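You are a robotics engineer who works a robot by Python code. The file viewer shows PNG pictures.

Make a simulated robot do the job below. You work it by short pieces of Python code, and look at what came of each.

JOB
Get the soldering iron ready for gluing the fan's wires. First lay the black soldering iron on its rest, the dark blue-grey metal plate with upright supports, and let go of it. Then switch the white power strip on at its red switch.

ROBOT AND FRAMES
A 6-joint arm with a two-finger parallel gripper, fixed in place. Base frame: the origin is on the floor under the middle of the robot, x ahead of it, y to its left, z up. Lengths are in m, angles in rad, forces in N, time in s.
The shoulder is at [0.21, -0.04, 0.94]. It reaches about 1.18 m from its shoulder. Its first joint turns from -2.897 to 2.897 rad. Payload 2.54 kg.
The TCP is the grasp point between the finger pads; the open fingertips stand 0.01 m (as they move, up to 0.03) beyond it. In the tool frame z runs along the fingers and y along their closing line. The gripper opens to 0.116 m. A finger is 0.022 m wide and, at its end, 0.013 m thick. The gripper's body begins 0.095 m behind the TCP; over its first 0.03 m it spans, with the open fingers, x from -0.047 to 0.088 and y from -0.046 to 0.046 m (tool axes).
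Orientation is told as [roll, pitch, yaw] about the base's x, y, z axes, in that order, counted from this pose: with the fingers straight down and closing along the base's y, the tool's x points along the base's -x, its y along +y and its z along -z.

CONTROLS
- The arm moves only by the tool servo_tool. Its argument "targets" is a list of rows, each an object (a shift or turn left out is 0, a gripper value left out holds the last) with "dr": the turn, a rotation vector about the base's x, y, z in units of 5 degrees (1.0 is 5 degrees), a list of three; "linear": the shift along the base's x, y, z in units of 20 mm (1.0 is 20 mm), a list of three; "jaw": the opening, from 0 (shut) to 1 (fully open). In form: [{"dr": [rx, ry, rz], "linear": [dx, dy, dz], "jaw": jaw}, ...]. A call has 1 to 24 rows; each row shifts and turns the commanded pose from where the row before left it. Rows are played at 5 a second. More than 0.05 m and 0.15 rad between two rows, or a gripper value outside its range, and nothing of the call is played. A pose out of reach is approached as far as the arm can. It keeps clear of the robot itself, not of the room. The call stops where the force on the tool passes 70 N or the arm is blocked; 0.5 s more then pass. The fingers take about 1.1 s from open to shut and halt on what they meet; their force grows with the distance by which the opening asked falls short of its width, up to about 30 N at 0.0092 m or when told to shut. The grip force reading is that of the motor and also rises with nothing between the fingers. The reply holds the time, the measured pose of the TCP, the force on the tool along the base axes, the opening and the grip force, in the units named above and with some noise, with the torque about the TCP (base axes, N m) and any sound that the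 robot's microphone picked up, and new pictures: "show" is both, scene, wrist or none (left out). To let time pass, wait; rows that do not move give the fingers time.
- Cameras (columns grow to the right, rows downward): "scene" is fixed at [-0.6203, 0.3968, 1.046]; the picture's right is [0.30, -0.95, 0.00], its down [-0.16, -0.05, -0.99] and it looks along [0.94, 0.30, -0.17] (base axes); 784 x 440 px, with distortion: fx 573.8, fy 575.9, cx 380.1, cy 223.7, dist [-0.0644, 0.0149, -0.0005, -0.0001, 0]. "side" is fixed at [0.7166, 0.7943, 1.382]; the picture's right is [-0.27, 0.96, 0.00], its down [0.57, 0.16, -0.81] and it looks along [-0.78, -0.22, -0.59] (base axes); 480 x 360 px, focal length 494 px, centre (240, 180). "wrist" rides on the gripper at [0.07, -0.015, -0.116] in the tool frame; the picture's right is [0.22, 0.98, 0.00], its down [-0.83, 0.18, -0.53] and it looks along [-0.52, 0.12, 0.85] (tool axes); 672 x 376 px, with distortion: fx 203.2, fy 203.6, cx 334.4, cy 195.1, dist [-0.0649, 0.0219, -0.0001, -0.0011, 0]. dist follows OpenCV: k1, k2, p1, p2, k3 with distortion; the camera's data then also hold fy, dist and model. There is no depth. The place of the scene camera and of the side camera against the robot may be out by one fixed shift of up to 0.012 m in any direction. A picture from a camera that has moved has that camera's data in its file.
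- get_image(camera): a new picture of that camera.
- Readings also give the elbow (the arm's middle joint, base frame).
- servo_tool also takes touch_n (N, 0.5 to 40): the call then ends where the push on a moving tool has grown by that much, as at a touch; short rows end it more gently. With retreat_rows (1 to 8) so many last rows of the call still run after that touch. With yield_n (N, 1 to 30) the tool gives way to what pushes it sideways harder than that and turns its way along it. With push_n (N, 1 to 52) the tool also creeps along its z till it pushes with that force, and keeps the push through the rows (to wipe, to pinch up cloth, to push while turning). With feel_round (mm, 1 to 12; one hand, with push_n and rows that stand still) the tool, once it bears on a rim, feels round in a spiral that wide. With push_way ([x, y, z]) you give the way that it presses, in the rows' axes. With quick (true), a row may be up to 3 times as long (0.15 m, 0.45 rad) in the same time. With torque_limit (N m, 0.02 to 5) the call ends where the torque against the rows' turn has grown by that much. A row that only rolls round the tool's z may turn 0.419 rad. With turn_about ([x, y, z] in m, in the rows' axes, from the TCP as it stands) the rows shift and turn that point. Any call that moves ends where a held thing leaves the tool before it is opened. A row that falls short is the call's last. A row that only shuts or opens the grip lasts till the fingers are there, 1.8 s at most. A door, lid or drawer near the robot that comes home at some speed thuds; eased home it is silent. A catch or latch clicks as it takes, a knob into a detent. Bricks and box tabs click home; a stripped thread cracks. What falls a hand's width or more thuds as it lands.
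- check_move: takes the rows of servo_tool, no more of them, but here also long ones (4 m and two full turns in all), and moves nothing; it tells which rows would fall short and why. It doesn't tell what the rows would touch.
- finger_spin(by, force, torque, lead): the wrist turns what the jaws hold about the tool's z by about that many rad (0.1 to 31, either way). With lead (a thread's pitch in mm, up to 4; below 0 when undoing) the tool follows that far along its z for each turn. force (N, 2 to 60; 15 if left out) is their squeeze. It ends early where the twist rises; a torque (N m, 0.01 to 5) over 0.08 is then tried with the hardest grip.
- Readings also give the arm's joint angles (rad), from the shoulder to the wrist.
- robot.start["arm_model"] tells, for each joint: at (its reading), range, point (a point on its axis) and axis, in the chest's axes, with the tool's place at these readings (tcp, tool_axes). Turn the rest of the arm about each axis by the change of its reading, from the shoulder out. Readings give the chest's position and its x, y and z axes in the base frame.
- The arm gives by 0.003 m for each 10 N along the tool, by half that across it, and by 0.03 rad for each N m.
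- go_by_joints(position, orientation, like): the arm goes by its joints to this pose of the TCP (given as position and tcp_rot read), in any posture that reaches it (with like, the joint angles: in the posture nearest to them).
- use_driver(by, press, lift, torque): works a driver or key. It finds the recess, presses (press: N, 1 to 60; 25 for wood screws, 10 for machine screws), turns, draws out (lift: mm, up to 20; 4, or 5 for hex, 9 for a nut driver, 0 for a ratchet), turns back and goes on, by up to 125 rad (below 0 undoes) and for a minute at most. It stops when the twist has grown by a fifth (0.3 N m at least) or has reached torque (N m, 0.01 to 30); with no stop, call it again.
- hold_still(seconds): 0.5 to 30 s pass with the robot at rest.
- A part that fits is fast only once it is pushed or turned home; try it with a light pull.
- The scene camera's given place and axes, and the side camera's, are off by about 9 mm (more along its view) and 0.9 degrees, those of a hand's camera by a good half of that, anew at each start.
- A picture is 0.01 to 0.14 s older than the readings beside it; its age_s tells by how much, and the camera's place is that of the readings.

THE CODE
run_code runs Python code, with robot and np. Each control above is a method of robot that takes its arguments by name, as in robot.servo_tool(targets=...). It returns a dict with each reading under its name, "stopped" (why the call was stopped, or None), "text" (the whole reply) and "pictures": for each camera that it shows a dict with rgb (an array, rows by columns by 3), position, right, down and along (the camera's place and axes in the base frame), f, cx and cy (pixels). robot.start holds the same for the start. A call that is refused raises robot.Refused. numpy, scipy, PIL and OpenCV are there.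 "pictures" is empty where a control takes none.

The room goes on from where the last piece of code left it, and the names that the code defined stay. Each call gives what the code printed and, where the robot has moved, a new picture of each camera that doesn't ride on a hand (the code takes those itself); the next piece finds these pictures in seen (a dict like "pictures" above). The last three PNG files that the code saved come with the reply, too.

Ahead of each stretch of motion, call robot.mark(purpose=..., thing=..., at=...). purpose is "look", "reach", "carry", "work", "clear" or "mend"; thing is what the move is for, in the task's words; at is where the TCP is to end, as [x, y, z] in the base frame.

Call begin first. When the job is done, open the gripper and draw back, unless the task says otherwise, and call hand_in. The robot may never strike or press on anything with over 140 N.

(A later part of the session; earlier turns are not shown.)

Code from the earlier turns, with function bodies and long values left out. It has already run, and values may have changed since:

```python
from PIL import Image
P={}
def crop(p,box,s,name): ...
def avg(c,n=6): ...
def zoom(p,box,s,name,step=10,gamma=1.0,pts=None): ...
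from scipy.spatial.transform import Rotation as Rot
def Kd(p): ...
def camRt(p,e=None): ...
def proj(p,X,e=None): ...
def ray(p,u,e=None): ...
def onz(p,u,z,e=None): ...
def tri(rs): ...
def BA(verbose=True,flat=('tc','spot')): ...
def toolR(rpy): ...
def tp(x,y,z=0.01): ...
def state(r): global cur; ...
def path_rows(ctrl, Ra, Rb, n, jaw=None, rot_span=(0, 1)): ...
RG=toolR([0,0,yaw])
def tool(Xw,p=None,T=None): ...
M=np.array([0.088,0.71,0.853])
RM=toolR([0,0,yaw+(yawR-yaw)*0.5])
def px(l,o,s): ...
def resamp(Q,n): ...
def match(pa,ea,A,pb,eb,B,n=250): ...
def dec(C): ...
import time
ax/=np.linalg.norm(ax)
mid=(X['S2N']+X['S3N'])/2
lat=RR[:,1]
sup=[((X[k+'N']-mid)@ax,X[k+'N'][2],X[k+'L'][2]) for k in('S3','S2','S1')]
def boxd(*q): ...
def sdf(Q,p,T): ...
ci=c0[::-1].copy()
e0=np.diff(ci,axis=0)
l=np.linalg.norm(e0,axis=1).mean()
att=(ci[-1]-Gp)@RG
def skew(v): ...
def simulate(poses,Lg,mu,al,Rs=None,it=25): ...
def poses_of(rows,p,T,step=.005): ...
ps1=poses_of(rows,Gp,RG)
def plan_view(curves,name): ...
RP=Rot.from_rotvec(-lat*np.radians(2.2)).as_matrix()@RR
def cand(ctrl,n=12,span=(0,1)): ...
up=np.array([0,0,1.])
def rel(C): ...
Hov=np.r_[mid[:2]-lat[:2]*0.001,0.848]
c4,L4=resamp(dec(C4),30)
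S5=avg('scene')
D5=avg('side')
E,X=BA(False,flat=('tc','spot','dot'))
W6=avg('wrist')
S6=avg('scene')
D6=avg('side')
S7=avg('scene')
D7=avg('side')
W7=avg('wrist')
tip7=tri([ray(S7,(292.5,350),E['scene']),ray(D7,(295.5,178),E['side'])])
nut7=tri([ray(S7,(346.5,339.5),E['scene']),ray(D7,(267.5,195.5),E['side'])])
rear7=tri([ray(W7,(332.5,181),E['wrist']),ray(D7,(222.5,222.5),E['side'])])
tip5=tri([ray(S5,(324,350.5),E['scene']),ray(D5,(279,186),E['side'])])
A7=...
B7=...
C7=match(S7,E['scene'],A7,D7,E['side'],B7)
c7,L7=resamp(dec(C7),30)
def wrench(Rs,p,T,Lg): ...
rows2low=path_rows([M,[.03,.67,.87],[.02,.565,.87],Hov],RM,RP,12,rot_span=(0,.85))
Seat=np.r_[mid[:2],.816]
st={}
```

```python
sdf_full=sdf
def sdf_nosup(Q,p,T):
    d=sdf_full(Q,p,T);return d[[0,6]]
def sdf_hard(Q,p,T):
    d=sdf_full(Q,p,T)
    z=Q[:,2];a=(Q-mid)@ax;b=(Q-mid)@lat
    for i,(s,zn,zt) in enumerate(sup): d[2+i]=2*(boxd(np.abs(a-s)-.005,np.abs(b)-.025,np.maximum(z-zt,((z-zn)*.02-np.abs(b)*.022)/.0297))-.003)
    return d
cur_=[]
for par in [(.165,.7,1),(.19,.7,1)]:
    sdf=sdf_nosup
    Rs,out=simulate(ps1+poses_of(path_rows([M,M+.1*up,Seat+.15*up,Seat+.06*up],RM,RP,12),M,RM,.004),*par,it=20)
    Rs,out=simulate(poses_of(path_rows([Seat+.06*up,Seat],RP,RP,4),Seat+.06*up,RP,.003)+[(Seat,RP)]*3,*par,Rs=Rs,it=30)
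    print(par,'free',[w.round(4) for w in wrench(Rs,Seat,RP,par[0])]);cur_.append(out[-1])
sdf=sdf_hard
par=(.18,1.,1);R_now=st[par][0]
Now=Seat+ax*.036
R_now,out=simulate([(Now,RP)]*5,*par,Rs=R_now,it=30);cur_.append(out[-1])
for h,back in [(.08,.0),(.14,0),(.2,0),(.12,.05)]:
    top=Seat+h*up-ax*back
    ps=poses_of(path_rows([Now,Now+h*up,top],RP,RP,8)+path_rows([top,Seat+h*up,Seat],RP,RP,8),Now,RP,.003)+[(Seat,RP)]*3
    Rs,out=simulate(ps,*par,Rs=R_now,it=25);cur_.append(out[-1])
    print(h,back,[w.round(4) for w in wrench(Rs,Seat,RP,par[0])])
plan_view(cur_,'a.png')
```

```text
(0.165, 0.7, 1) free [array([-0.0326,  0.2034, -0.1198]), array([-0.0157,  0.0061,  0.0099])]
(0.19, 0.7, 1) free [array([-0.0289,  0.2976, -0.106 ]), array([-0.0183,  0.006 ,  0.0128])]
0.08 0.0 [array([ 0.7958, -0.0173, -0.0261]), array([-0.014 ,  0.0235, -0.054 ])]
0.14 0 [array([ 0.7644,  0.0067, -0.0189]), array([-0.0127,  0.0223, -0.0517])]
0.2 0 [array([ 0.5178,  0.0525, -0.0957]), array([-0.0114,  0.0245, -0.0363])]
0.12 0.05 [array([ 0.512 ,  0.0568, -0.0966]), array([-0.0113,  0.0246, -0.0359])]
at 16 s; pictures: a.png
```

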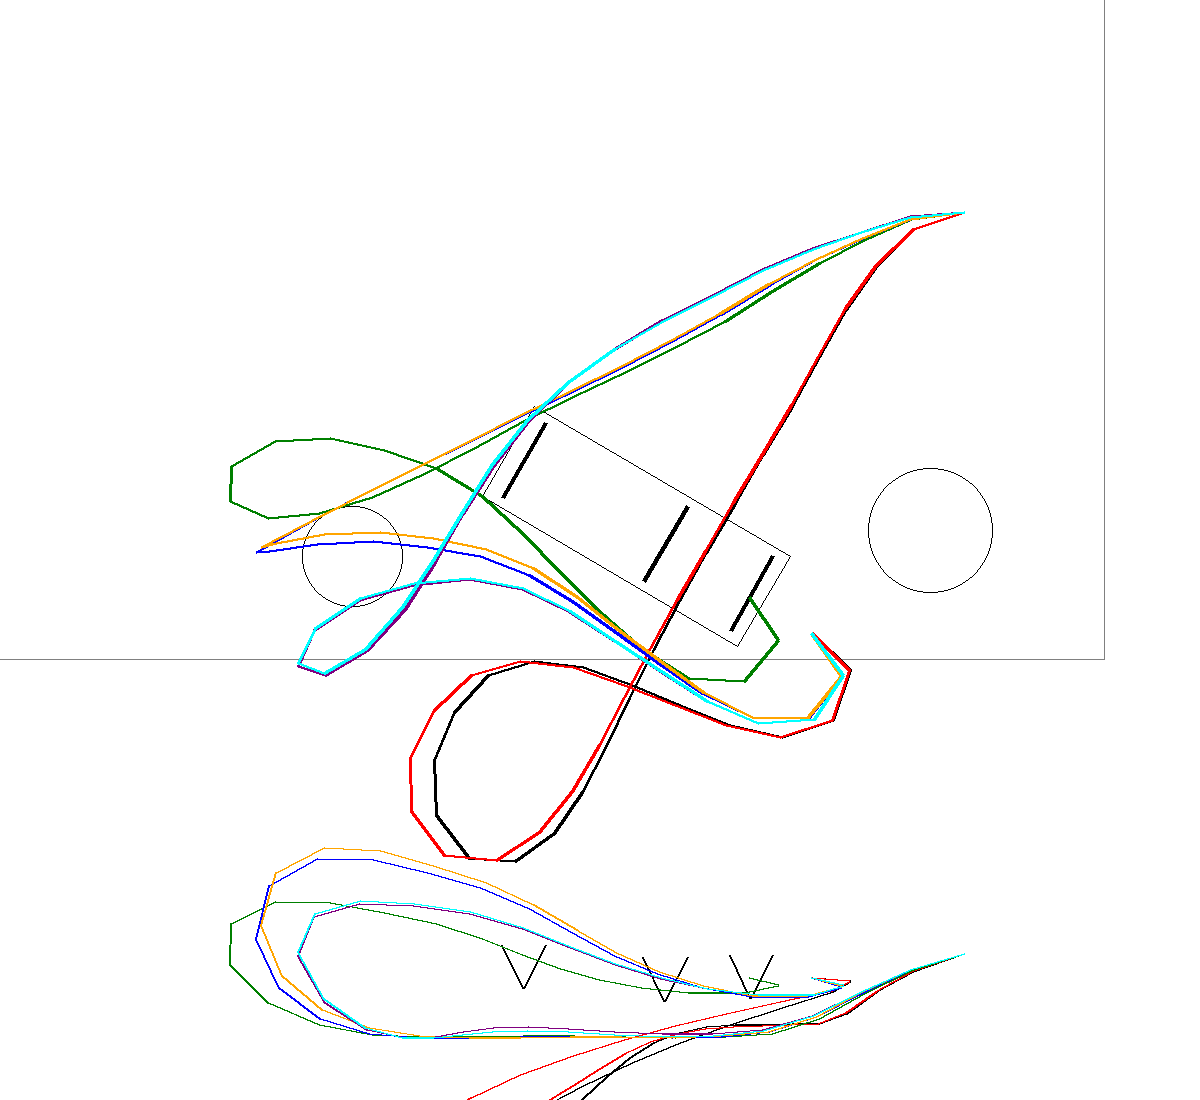

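```python
p6=np.array(cur['position'])
U=p6+up*.035
robot.mark(purpose='clear',thing='black soldering iron',at=U.tolist())
r=robot.servo_tool(targets=path_rows([p6,U],RP,RP,3));print(r['stopped'],r['position'],r['ft_force'])
SH=np.array([0.2545,0.7038,0.836]);RS=toolR([0,0,0.02])
rows=path_rows([U,U+[.02,.015,.04],SH+[0,0,.07],SH],RP,RS,11,jaw=0.0)
ck=robot.check_move(targets=rows)['text'];print(ck)
if r['stopped'] is None and 'every row' in ck:
    robot.mark(purpose='reach',thing='red switch of the white power strip',at=SH.tolist())
    state(robot.servo_tool(targets=rows))
W8=avg('wrist');S8=avg('scene');D8=avg('side')
p8=np.array(cur['position']);T8=toolR(cur['tcp_rot'])
pts=np.array([p8+T8@[x,0,.0276] for x in(-.011,.011)]+[X[k] for k in('swNR','swNL','swFR','swFL')])
zoom(S8,(285,240,470,400),7,'a.png',gamma=.8,pts=proj(S8,pts,E['scene']))
zoom(D8,(185,135,335,330),6,'b.png',pts=proj(D8,pts,E['side']))
zoom(W8,(270,100,430,230),8,'c.png',pts=proj(W8,pts,E['wrist']))
```

```text
None [0.0734, 0.5744, 0.8542] [0.3, 0.0, 0.3]
every row is in reach
clock: 19.7
position: [0.2551, 0.7039, 0.8358]
tcp_rot: [-0.005, -0.001, 0.02]
ft_force: [0.0, 0.3, 0.2]
wrist_torque: [-0.04, -0.01, 0.04]
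finger_gap: 0.0
finger_force: 24.4
joint angles: [-1.511, 0.731, 0.0, 2.068, 0.0, 1.573, 1.489]
elbow: [0.2283, 0.2572, 1.2698]
joints allow a turn about the tool's z of: [1.396, -4.363]
chest position: [0.211, 0.0024, 0.94]
chest axes: [[1.0, -0.0001, -0.0005], [0.0001, 1.0, -0.002], [0.0005, 0.002, 1.0]]
at 20 s; pictures: scene, side, a.png, b.png, c.png
```

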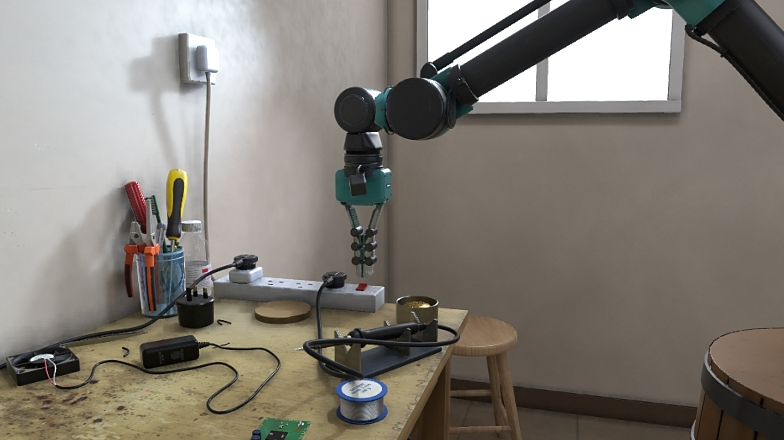

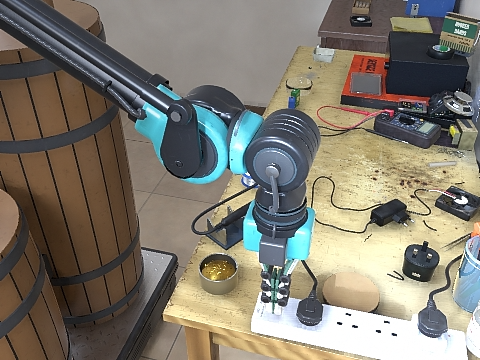

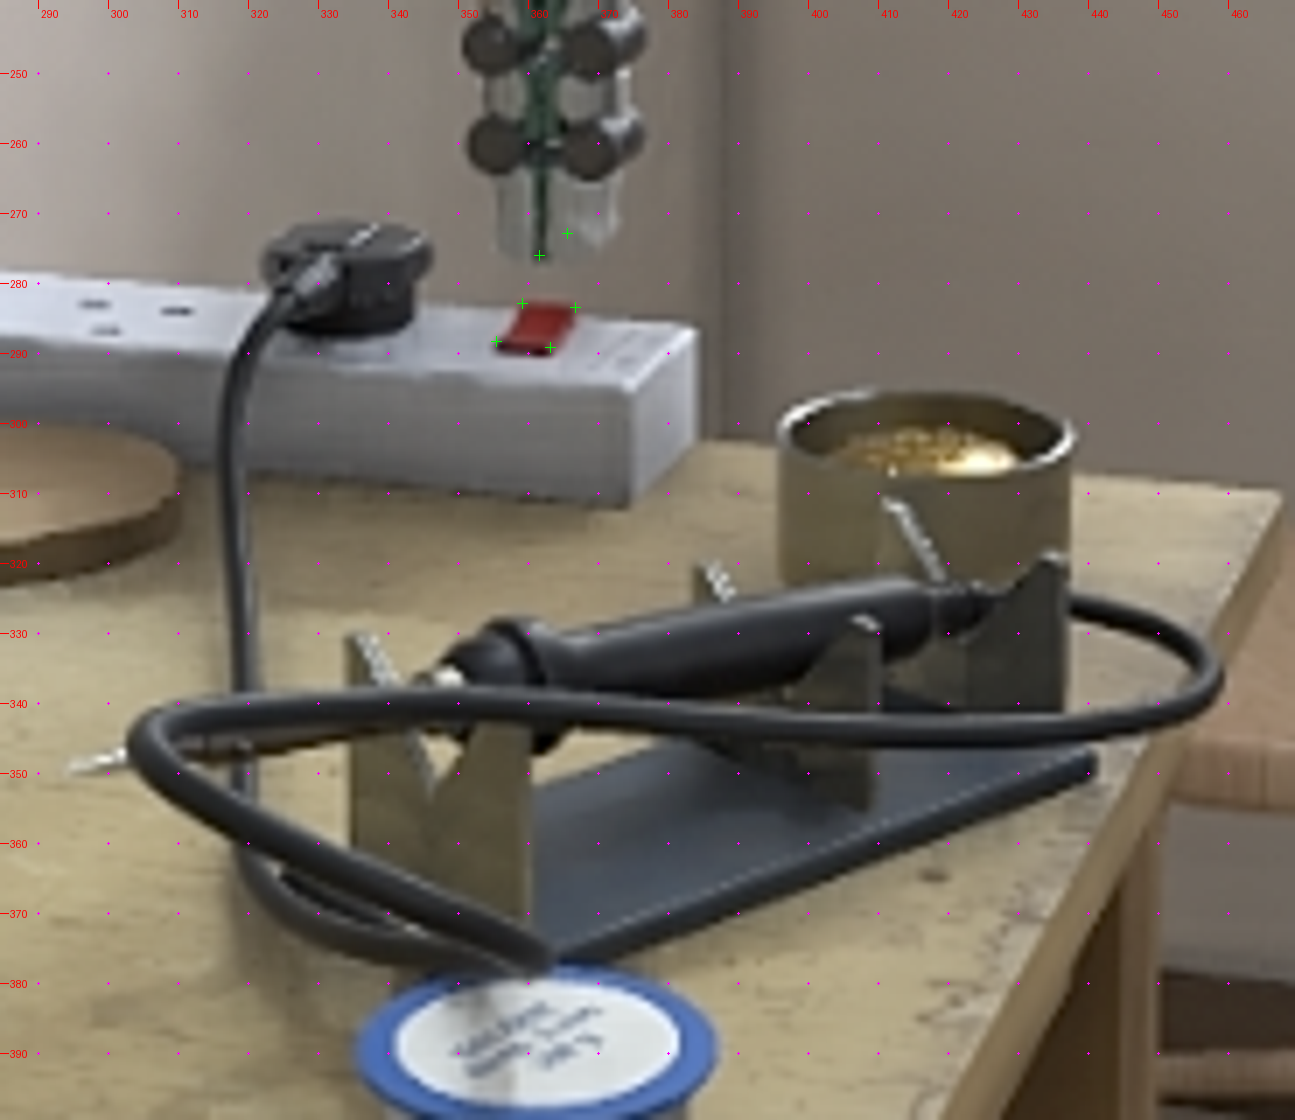

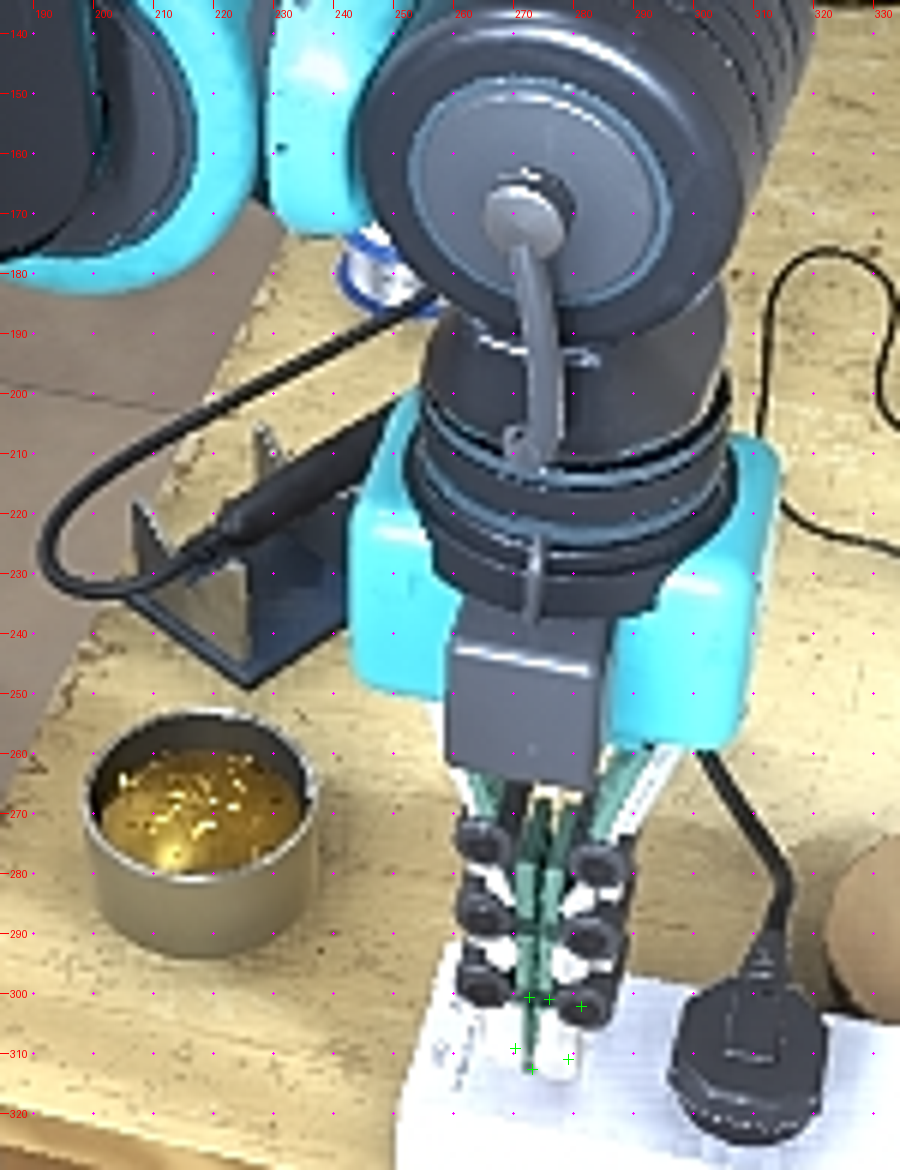

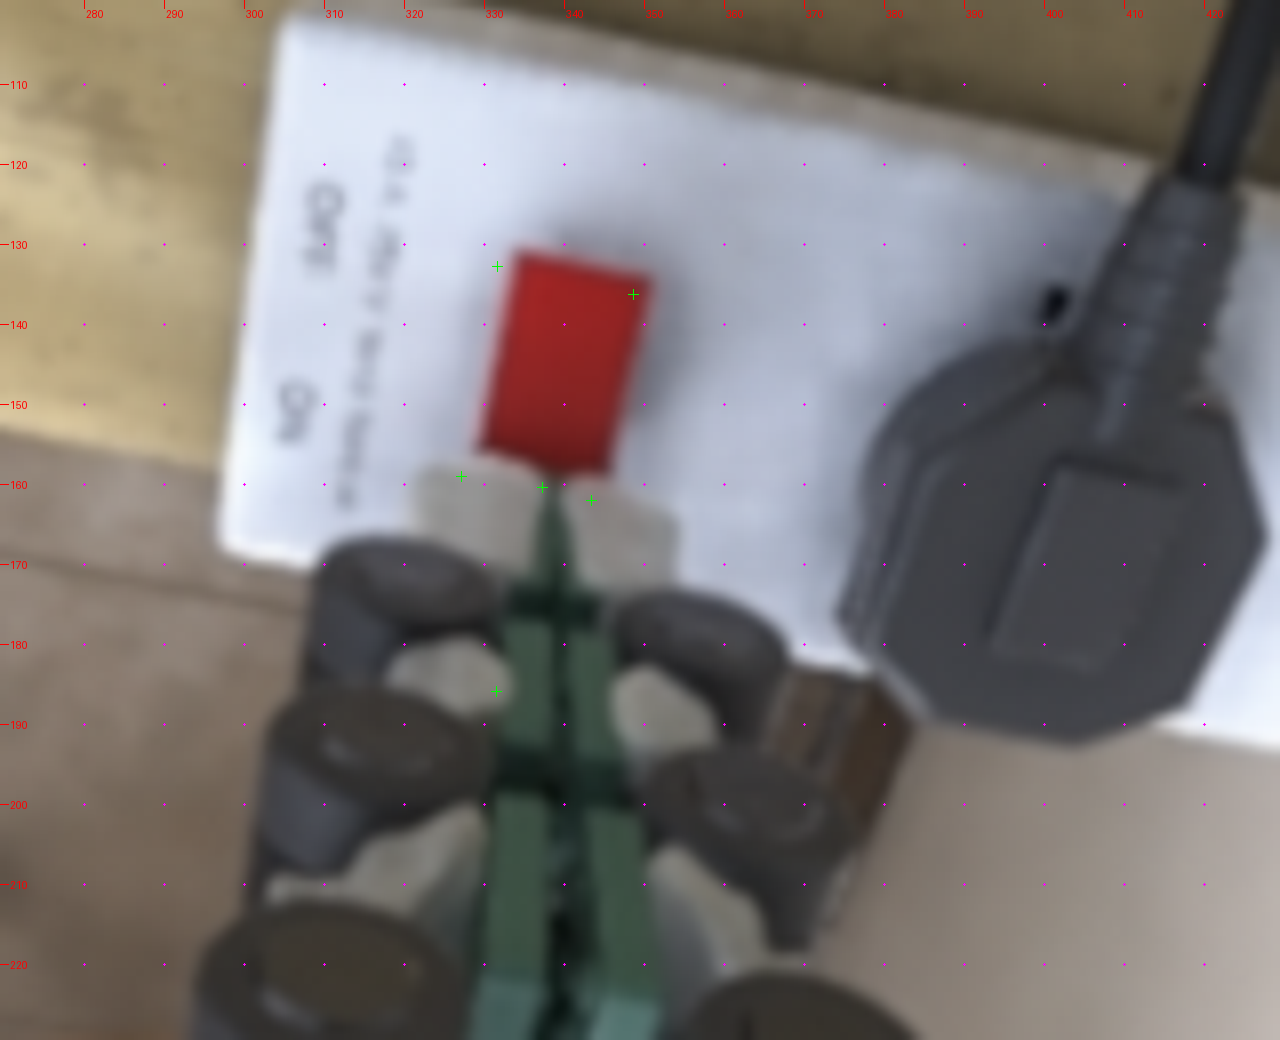

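```python
rows=[dict(linear=[-.0006/.02,0,-.005/.02]) for i in range(2)]+[dict(linear=[0,0,-.002/.02]) for i in range(6)]
robot.mark(purpose='work',thing='red switch of the white power strip',at=[0.2535,0.7038,0.817])
state(robot.servo_tool(targets=rows,touch_n=10))
W9=avg('wrist');S9=avg('scene')
zoom(S9,(320,240,400,315),12,'a.png')
zoom(W9,(270,100,430,230),8,'c.png')
```

```text
clock: 21.8
position: [0.2537, 0.7035, 0.8203]
tcp_rot: [-0.003, -0.001, 0.02]
ft_force: [1.3, 1.4, 3.1]
wrist_torque: [0.03, -0.01, 0.0]
finger_gap: 0.0
finger_force: 24.4
joint angles: [-1.513, 0.747, 0.0, 2.1, 0.0, 1.571, 1.491]
elbow: [0.2249, 0.2611, 1.2668]
joints allow a turn about the tool's z of: [1.396, -4.363]
chest position: [0.2109, 0.0024, 0.94]
chest axes: [[1.0, 0.0, -0.0005], [0.0, 1.0, -0.0019], [0.0005, 0.0019, 1.0]]
heard: click
stopped in row 8: the force on the tool changed by as much as was asked; the commanded pose now lies on the row's line, as far along as the tool got
at 22 s; pictures: scene, side, a.png, c.png
```

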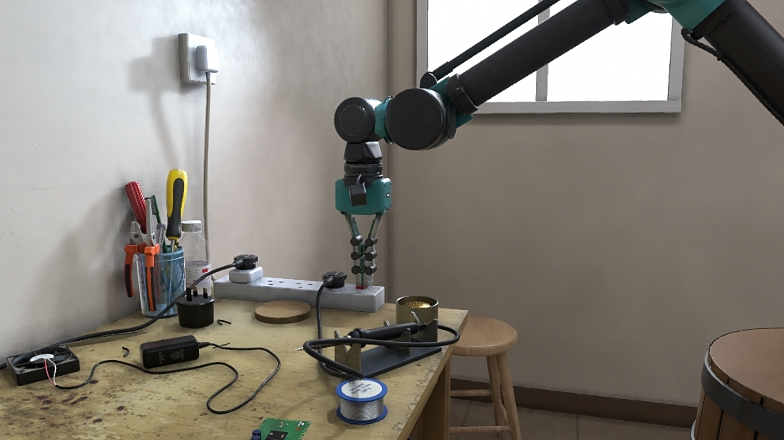

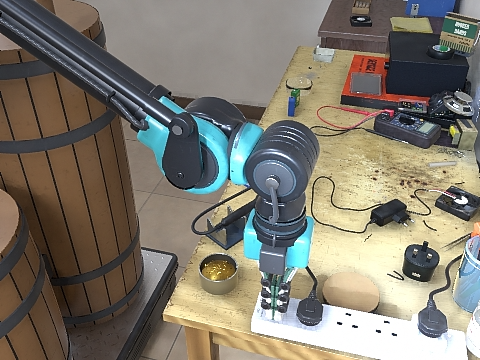

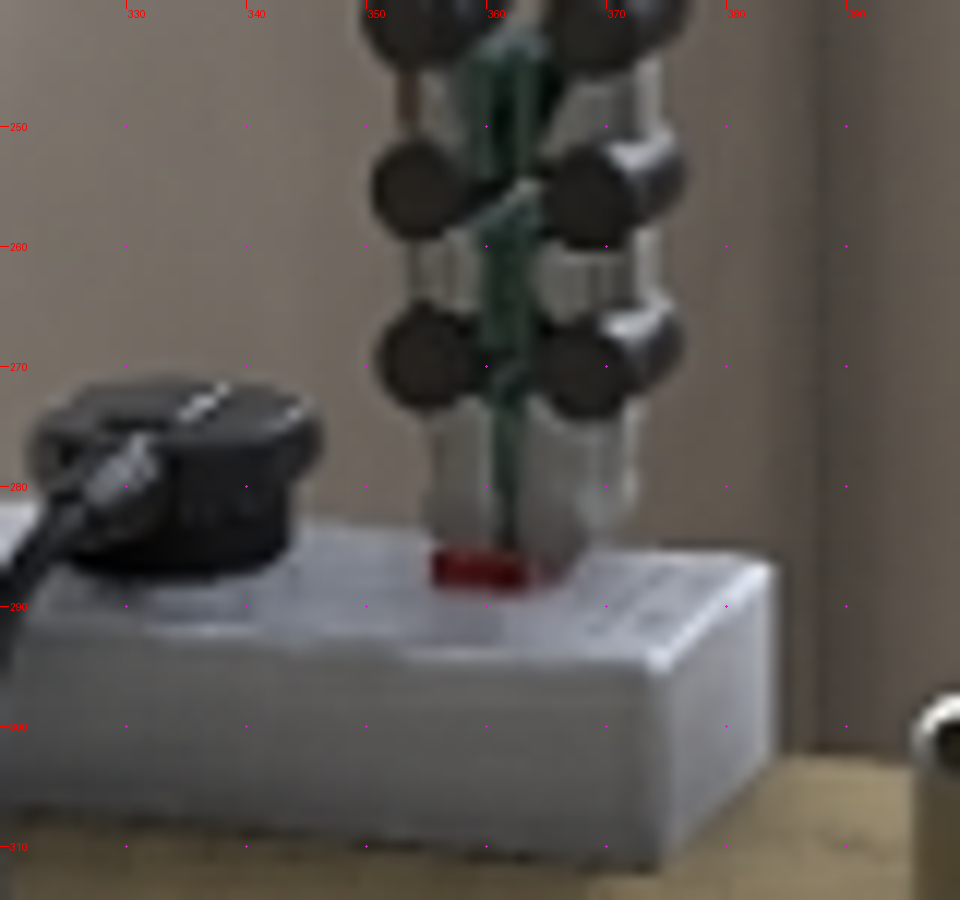

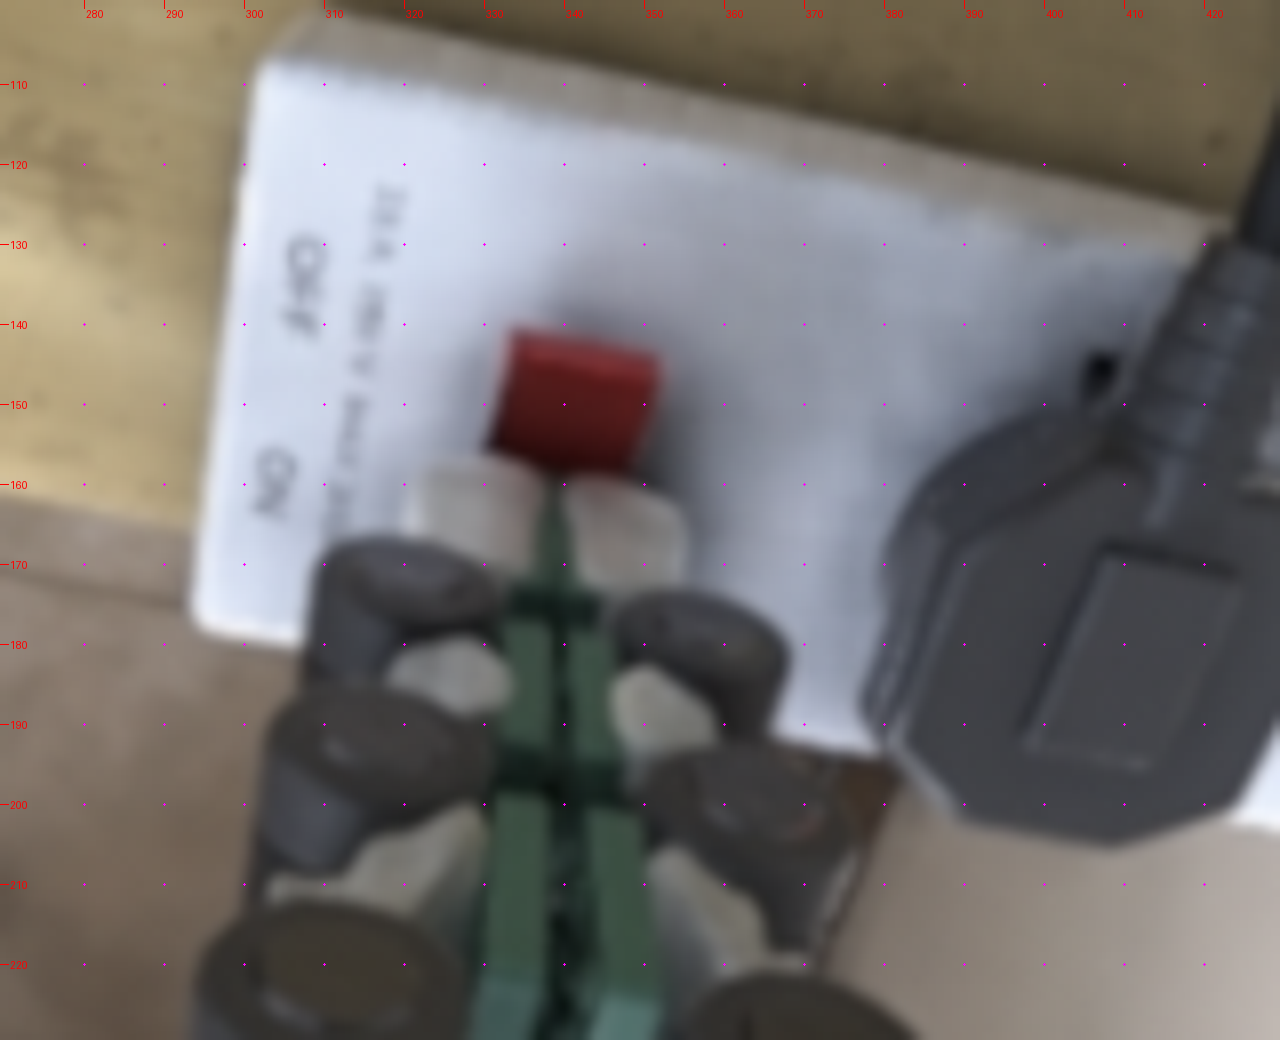

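```python
p9=np.array(cur['position']);End=np.array([0.22,0.58,0.99])
rows=path_rows([p9,p9+up*.12,End],RS,RS,9)
for r in rows[3:]: r['jaw']=1.0
robot.mark(purpose='clear',thing='red switch of the white power strip',at=End.tolist())
state(robot.servo_tool(targets=rows))
Wf=avg('wrist');Sf=avg('scene');Df=avg('side')
zoom(Sf,(285,260,470,400),7,'a.png',gamma=.8)
zoom(Wf,(0,0,672,376),2,'b.png',step=100)
Image.fromarray(np.vstack([P['scene']['rgb'][160:440,:500],Sf['rgb'][160:440,:500]])).resize((1250,1400),Image.BICUBIC).save('c.png')
```

```text
clock: 23.9
position: [0.2181, 0.5802, 0.9891]
tcp_rot: [-0.003, -0.001, 0.02]
ft_force: [0.6, 0.0, 0.5]
wrist_torque: [0.0, -0.01, -0.02]
finger_gap: 0.116
finger_force: 0.1
joint angles: [-1.557, 0.33, 0.0, 1.89, 0.0, 1.571, 1.534]
elbow: [0.2144, 0.101, 1.3615]
joints allow a turn about the tool's z of: [1.396, -4.538]
chest position: [0.2109, 0.0018, 0.94]
chest axes: [[1.0, 0.0, -0.0004], [0.0, 1.0, -0.0013], [0.0004, 0.0013, 1.0]]
at 24 s; pictures: scene, side, a.png, b.png, c.png
```

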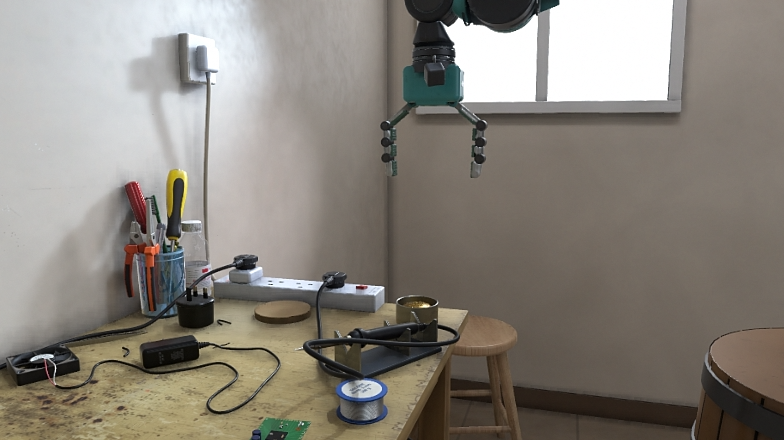

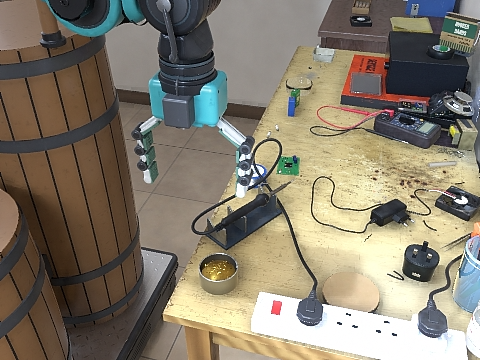

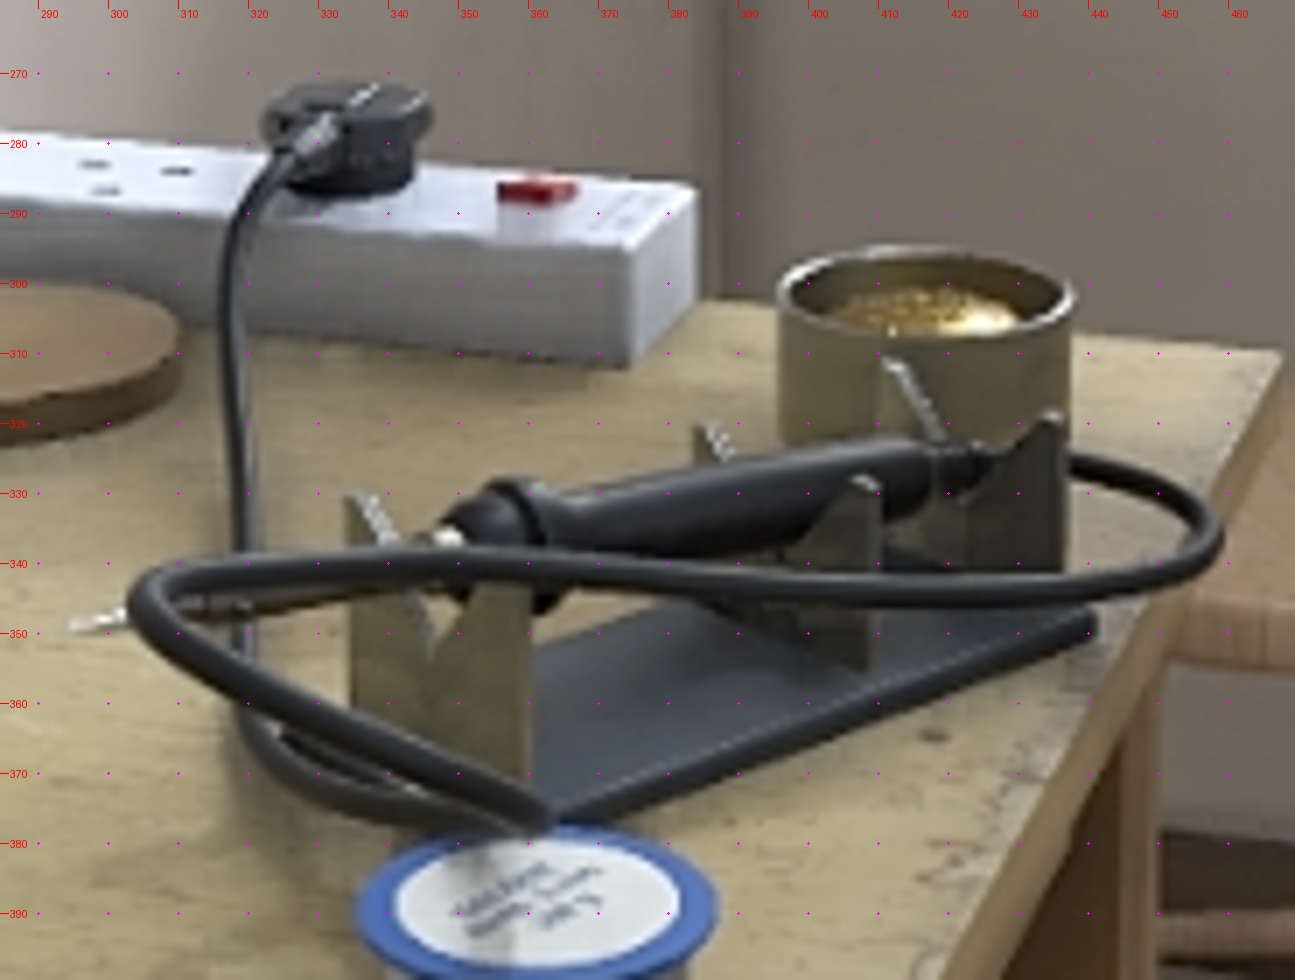

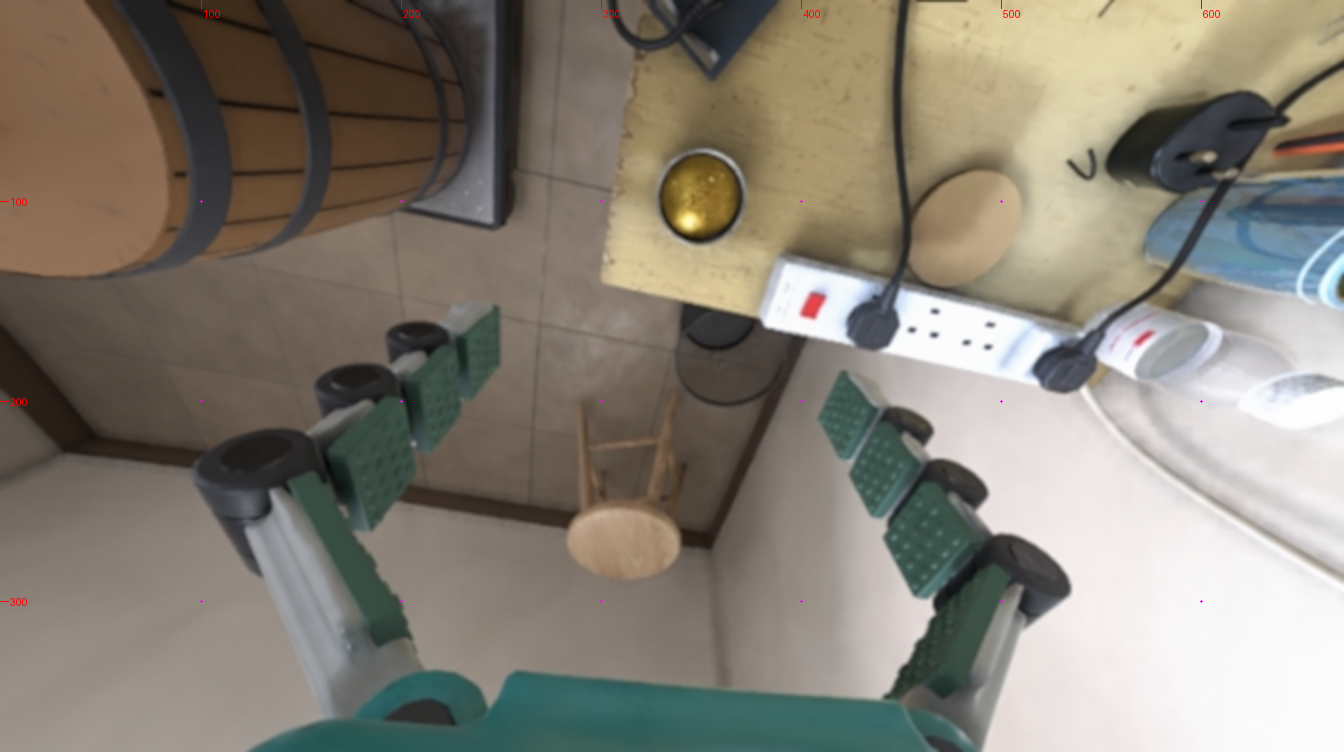

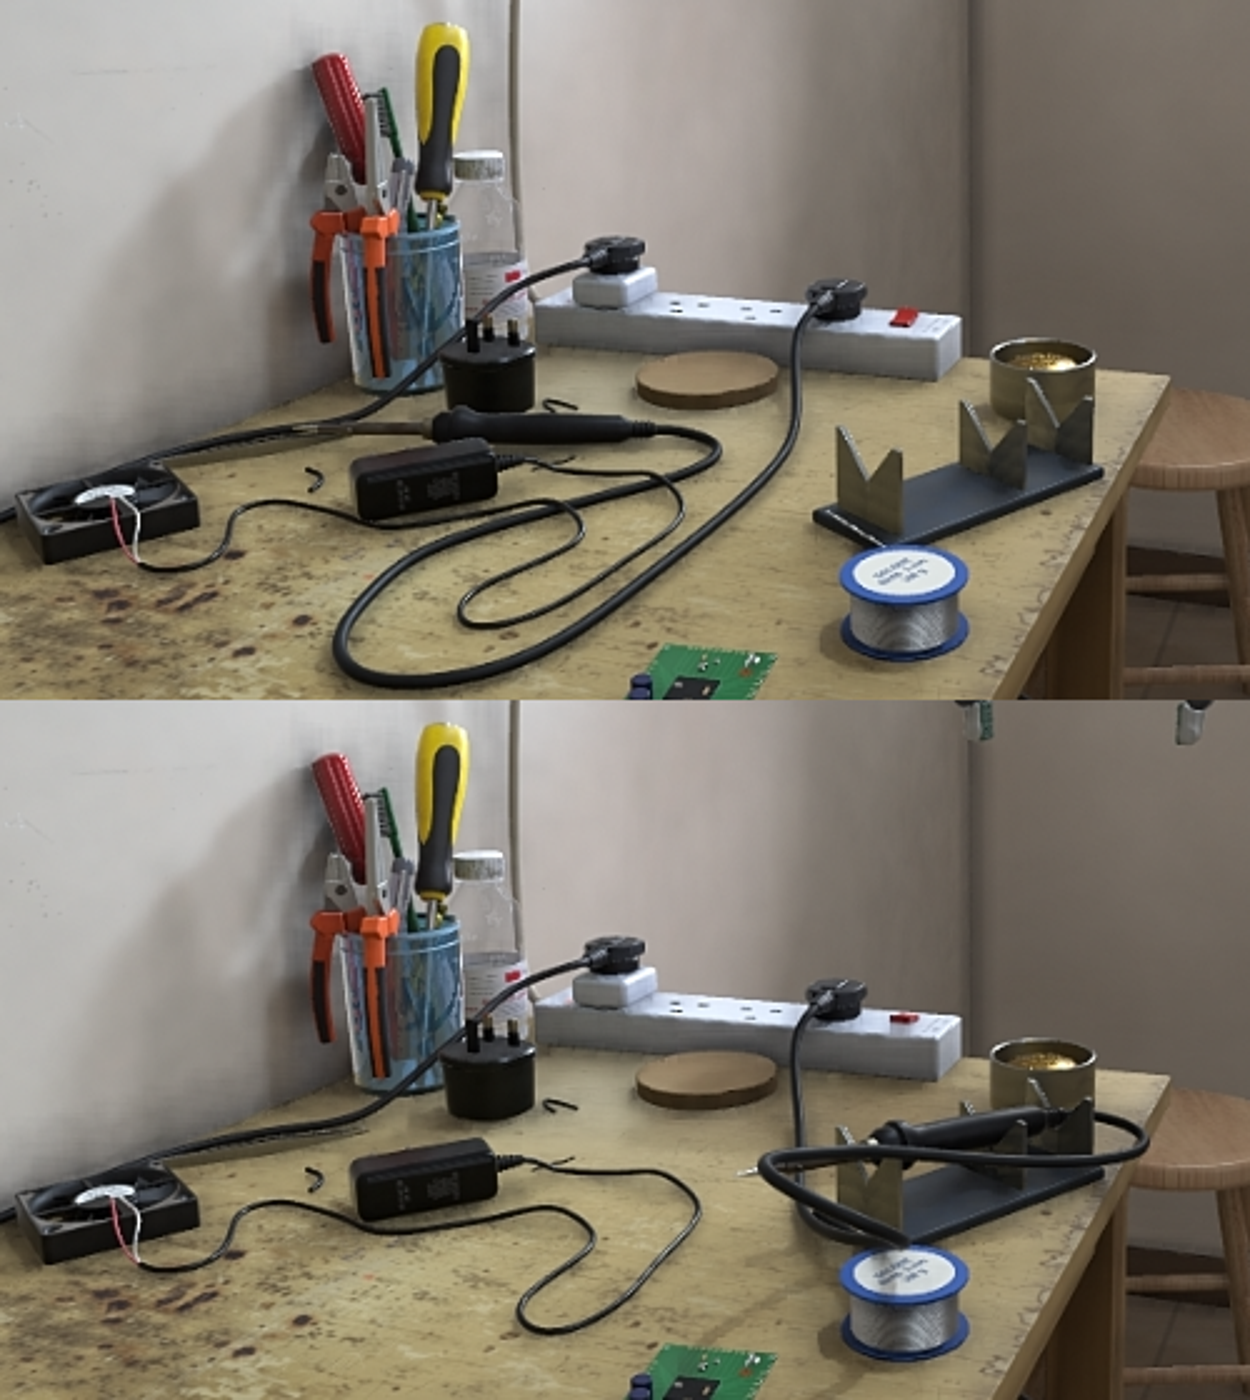

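Request:
hand_in()

```text
Handed in.
```

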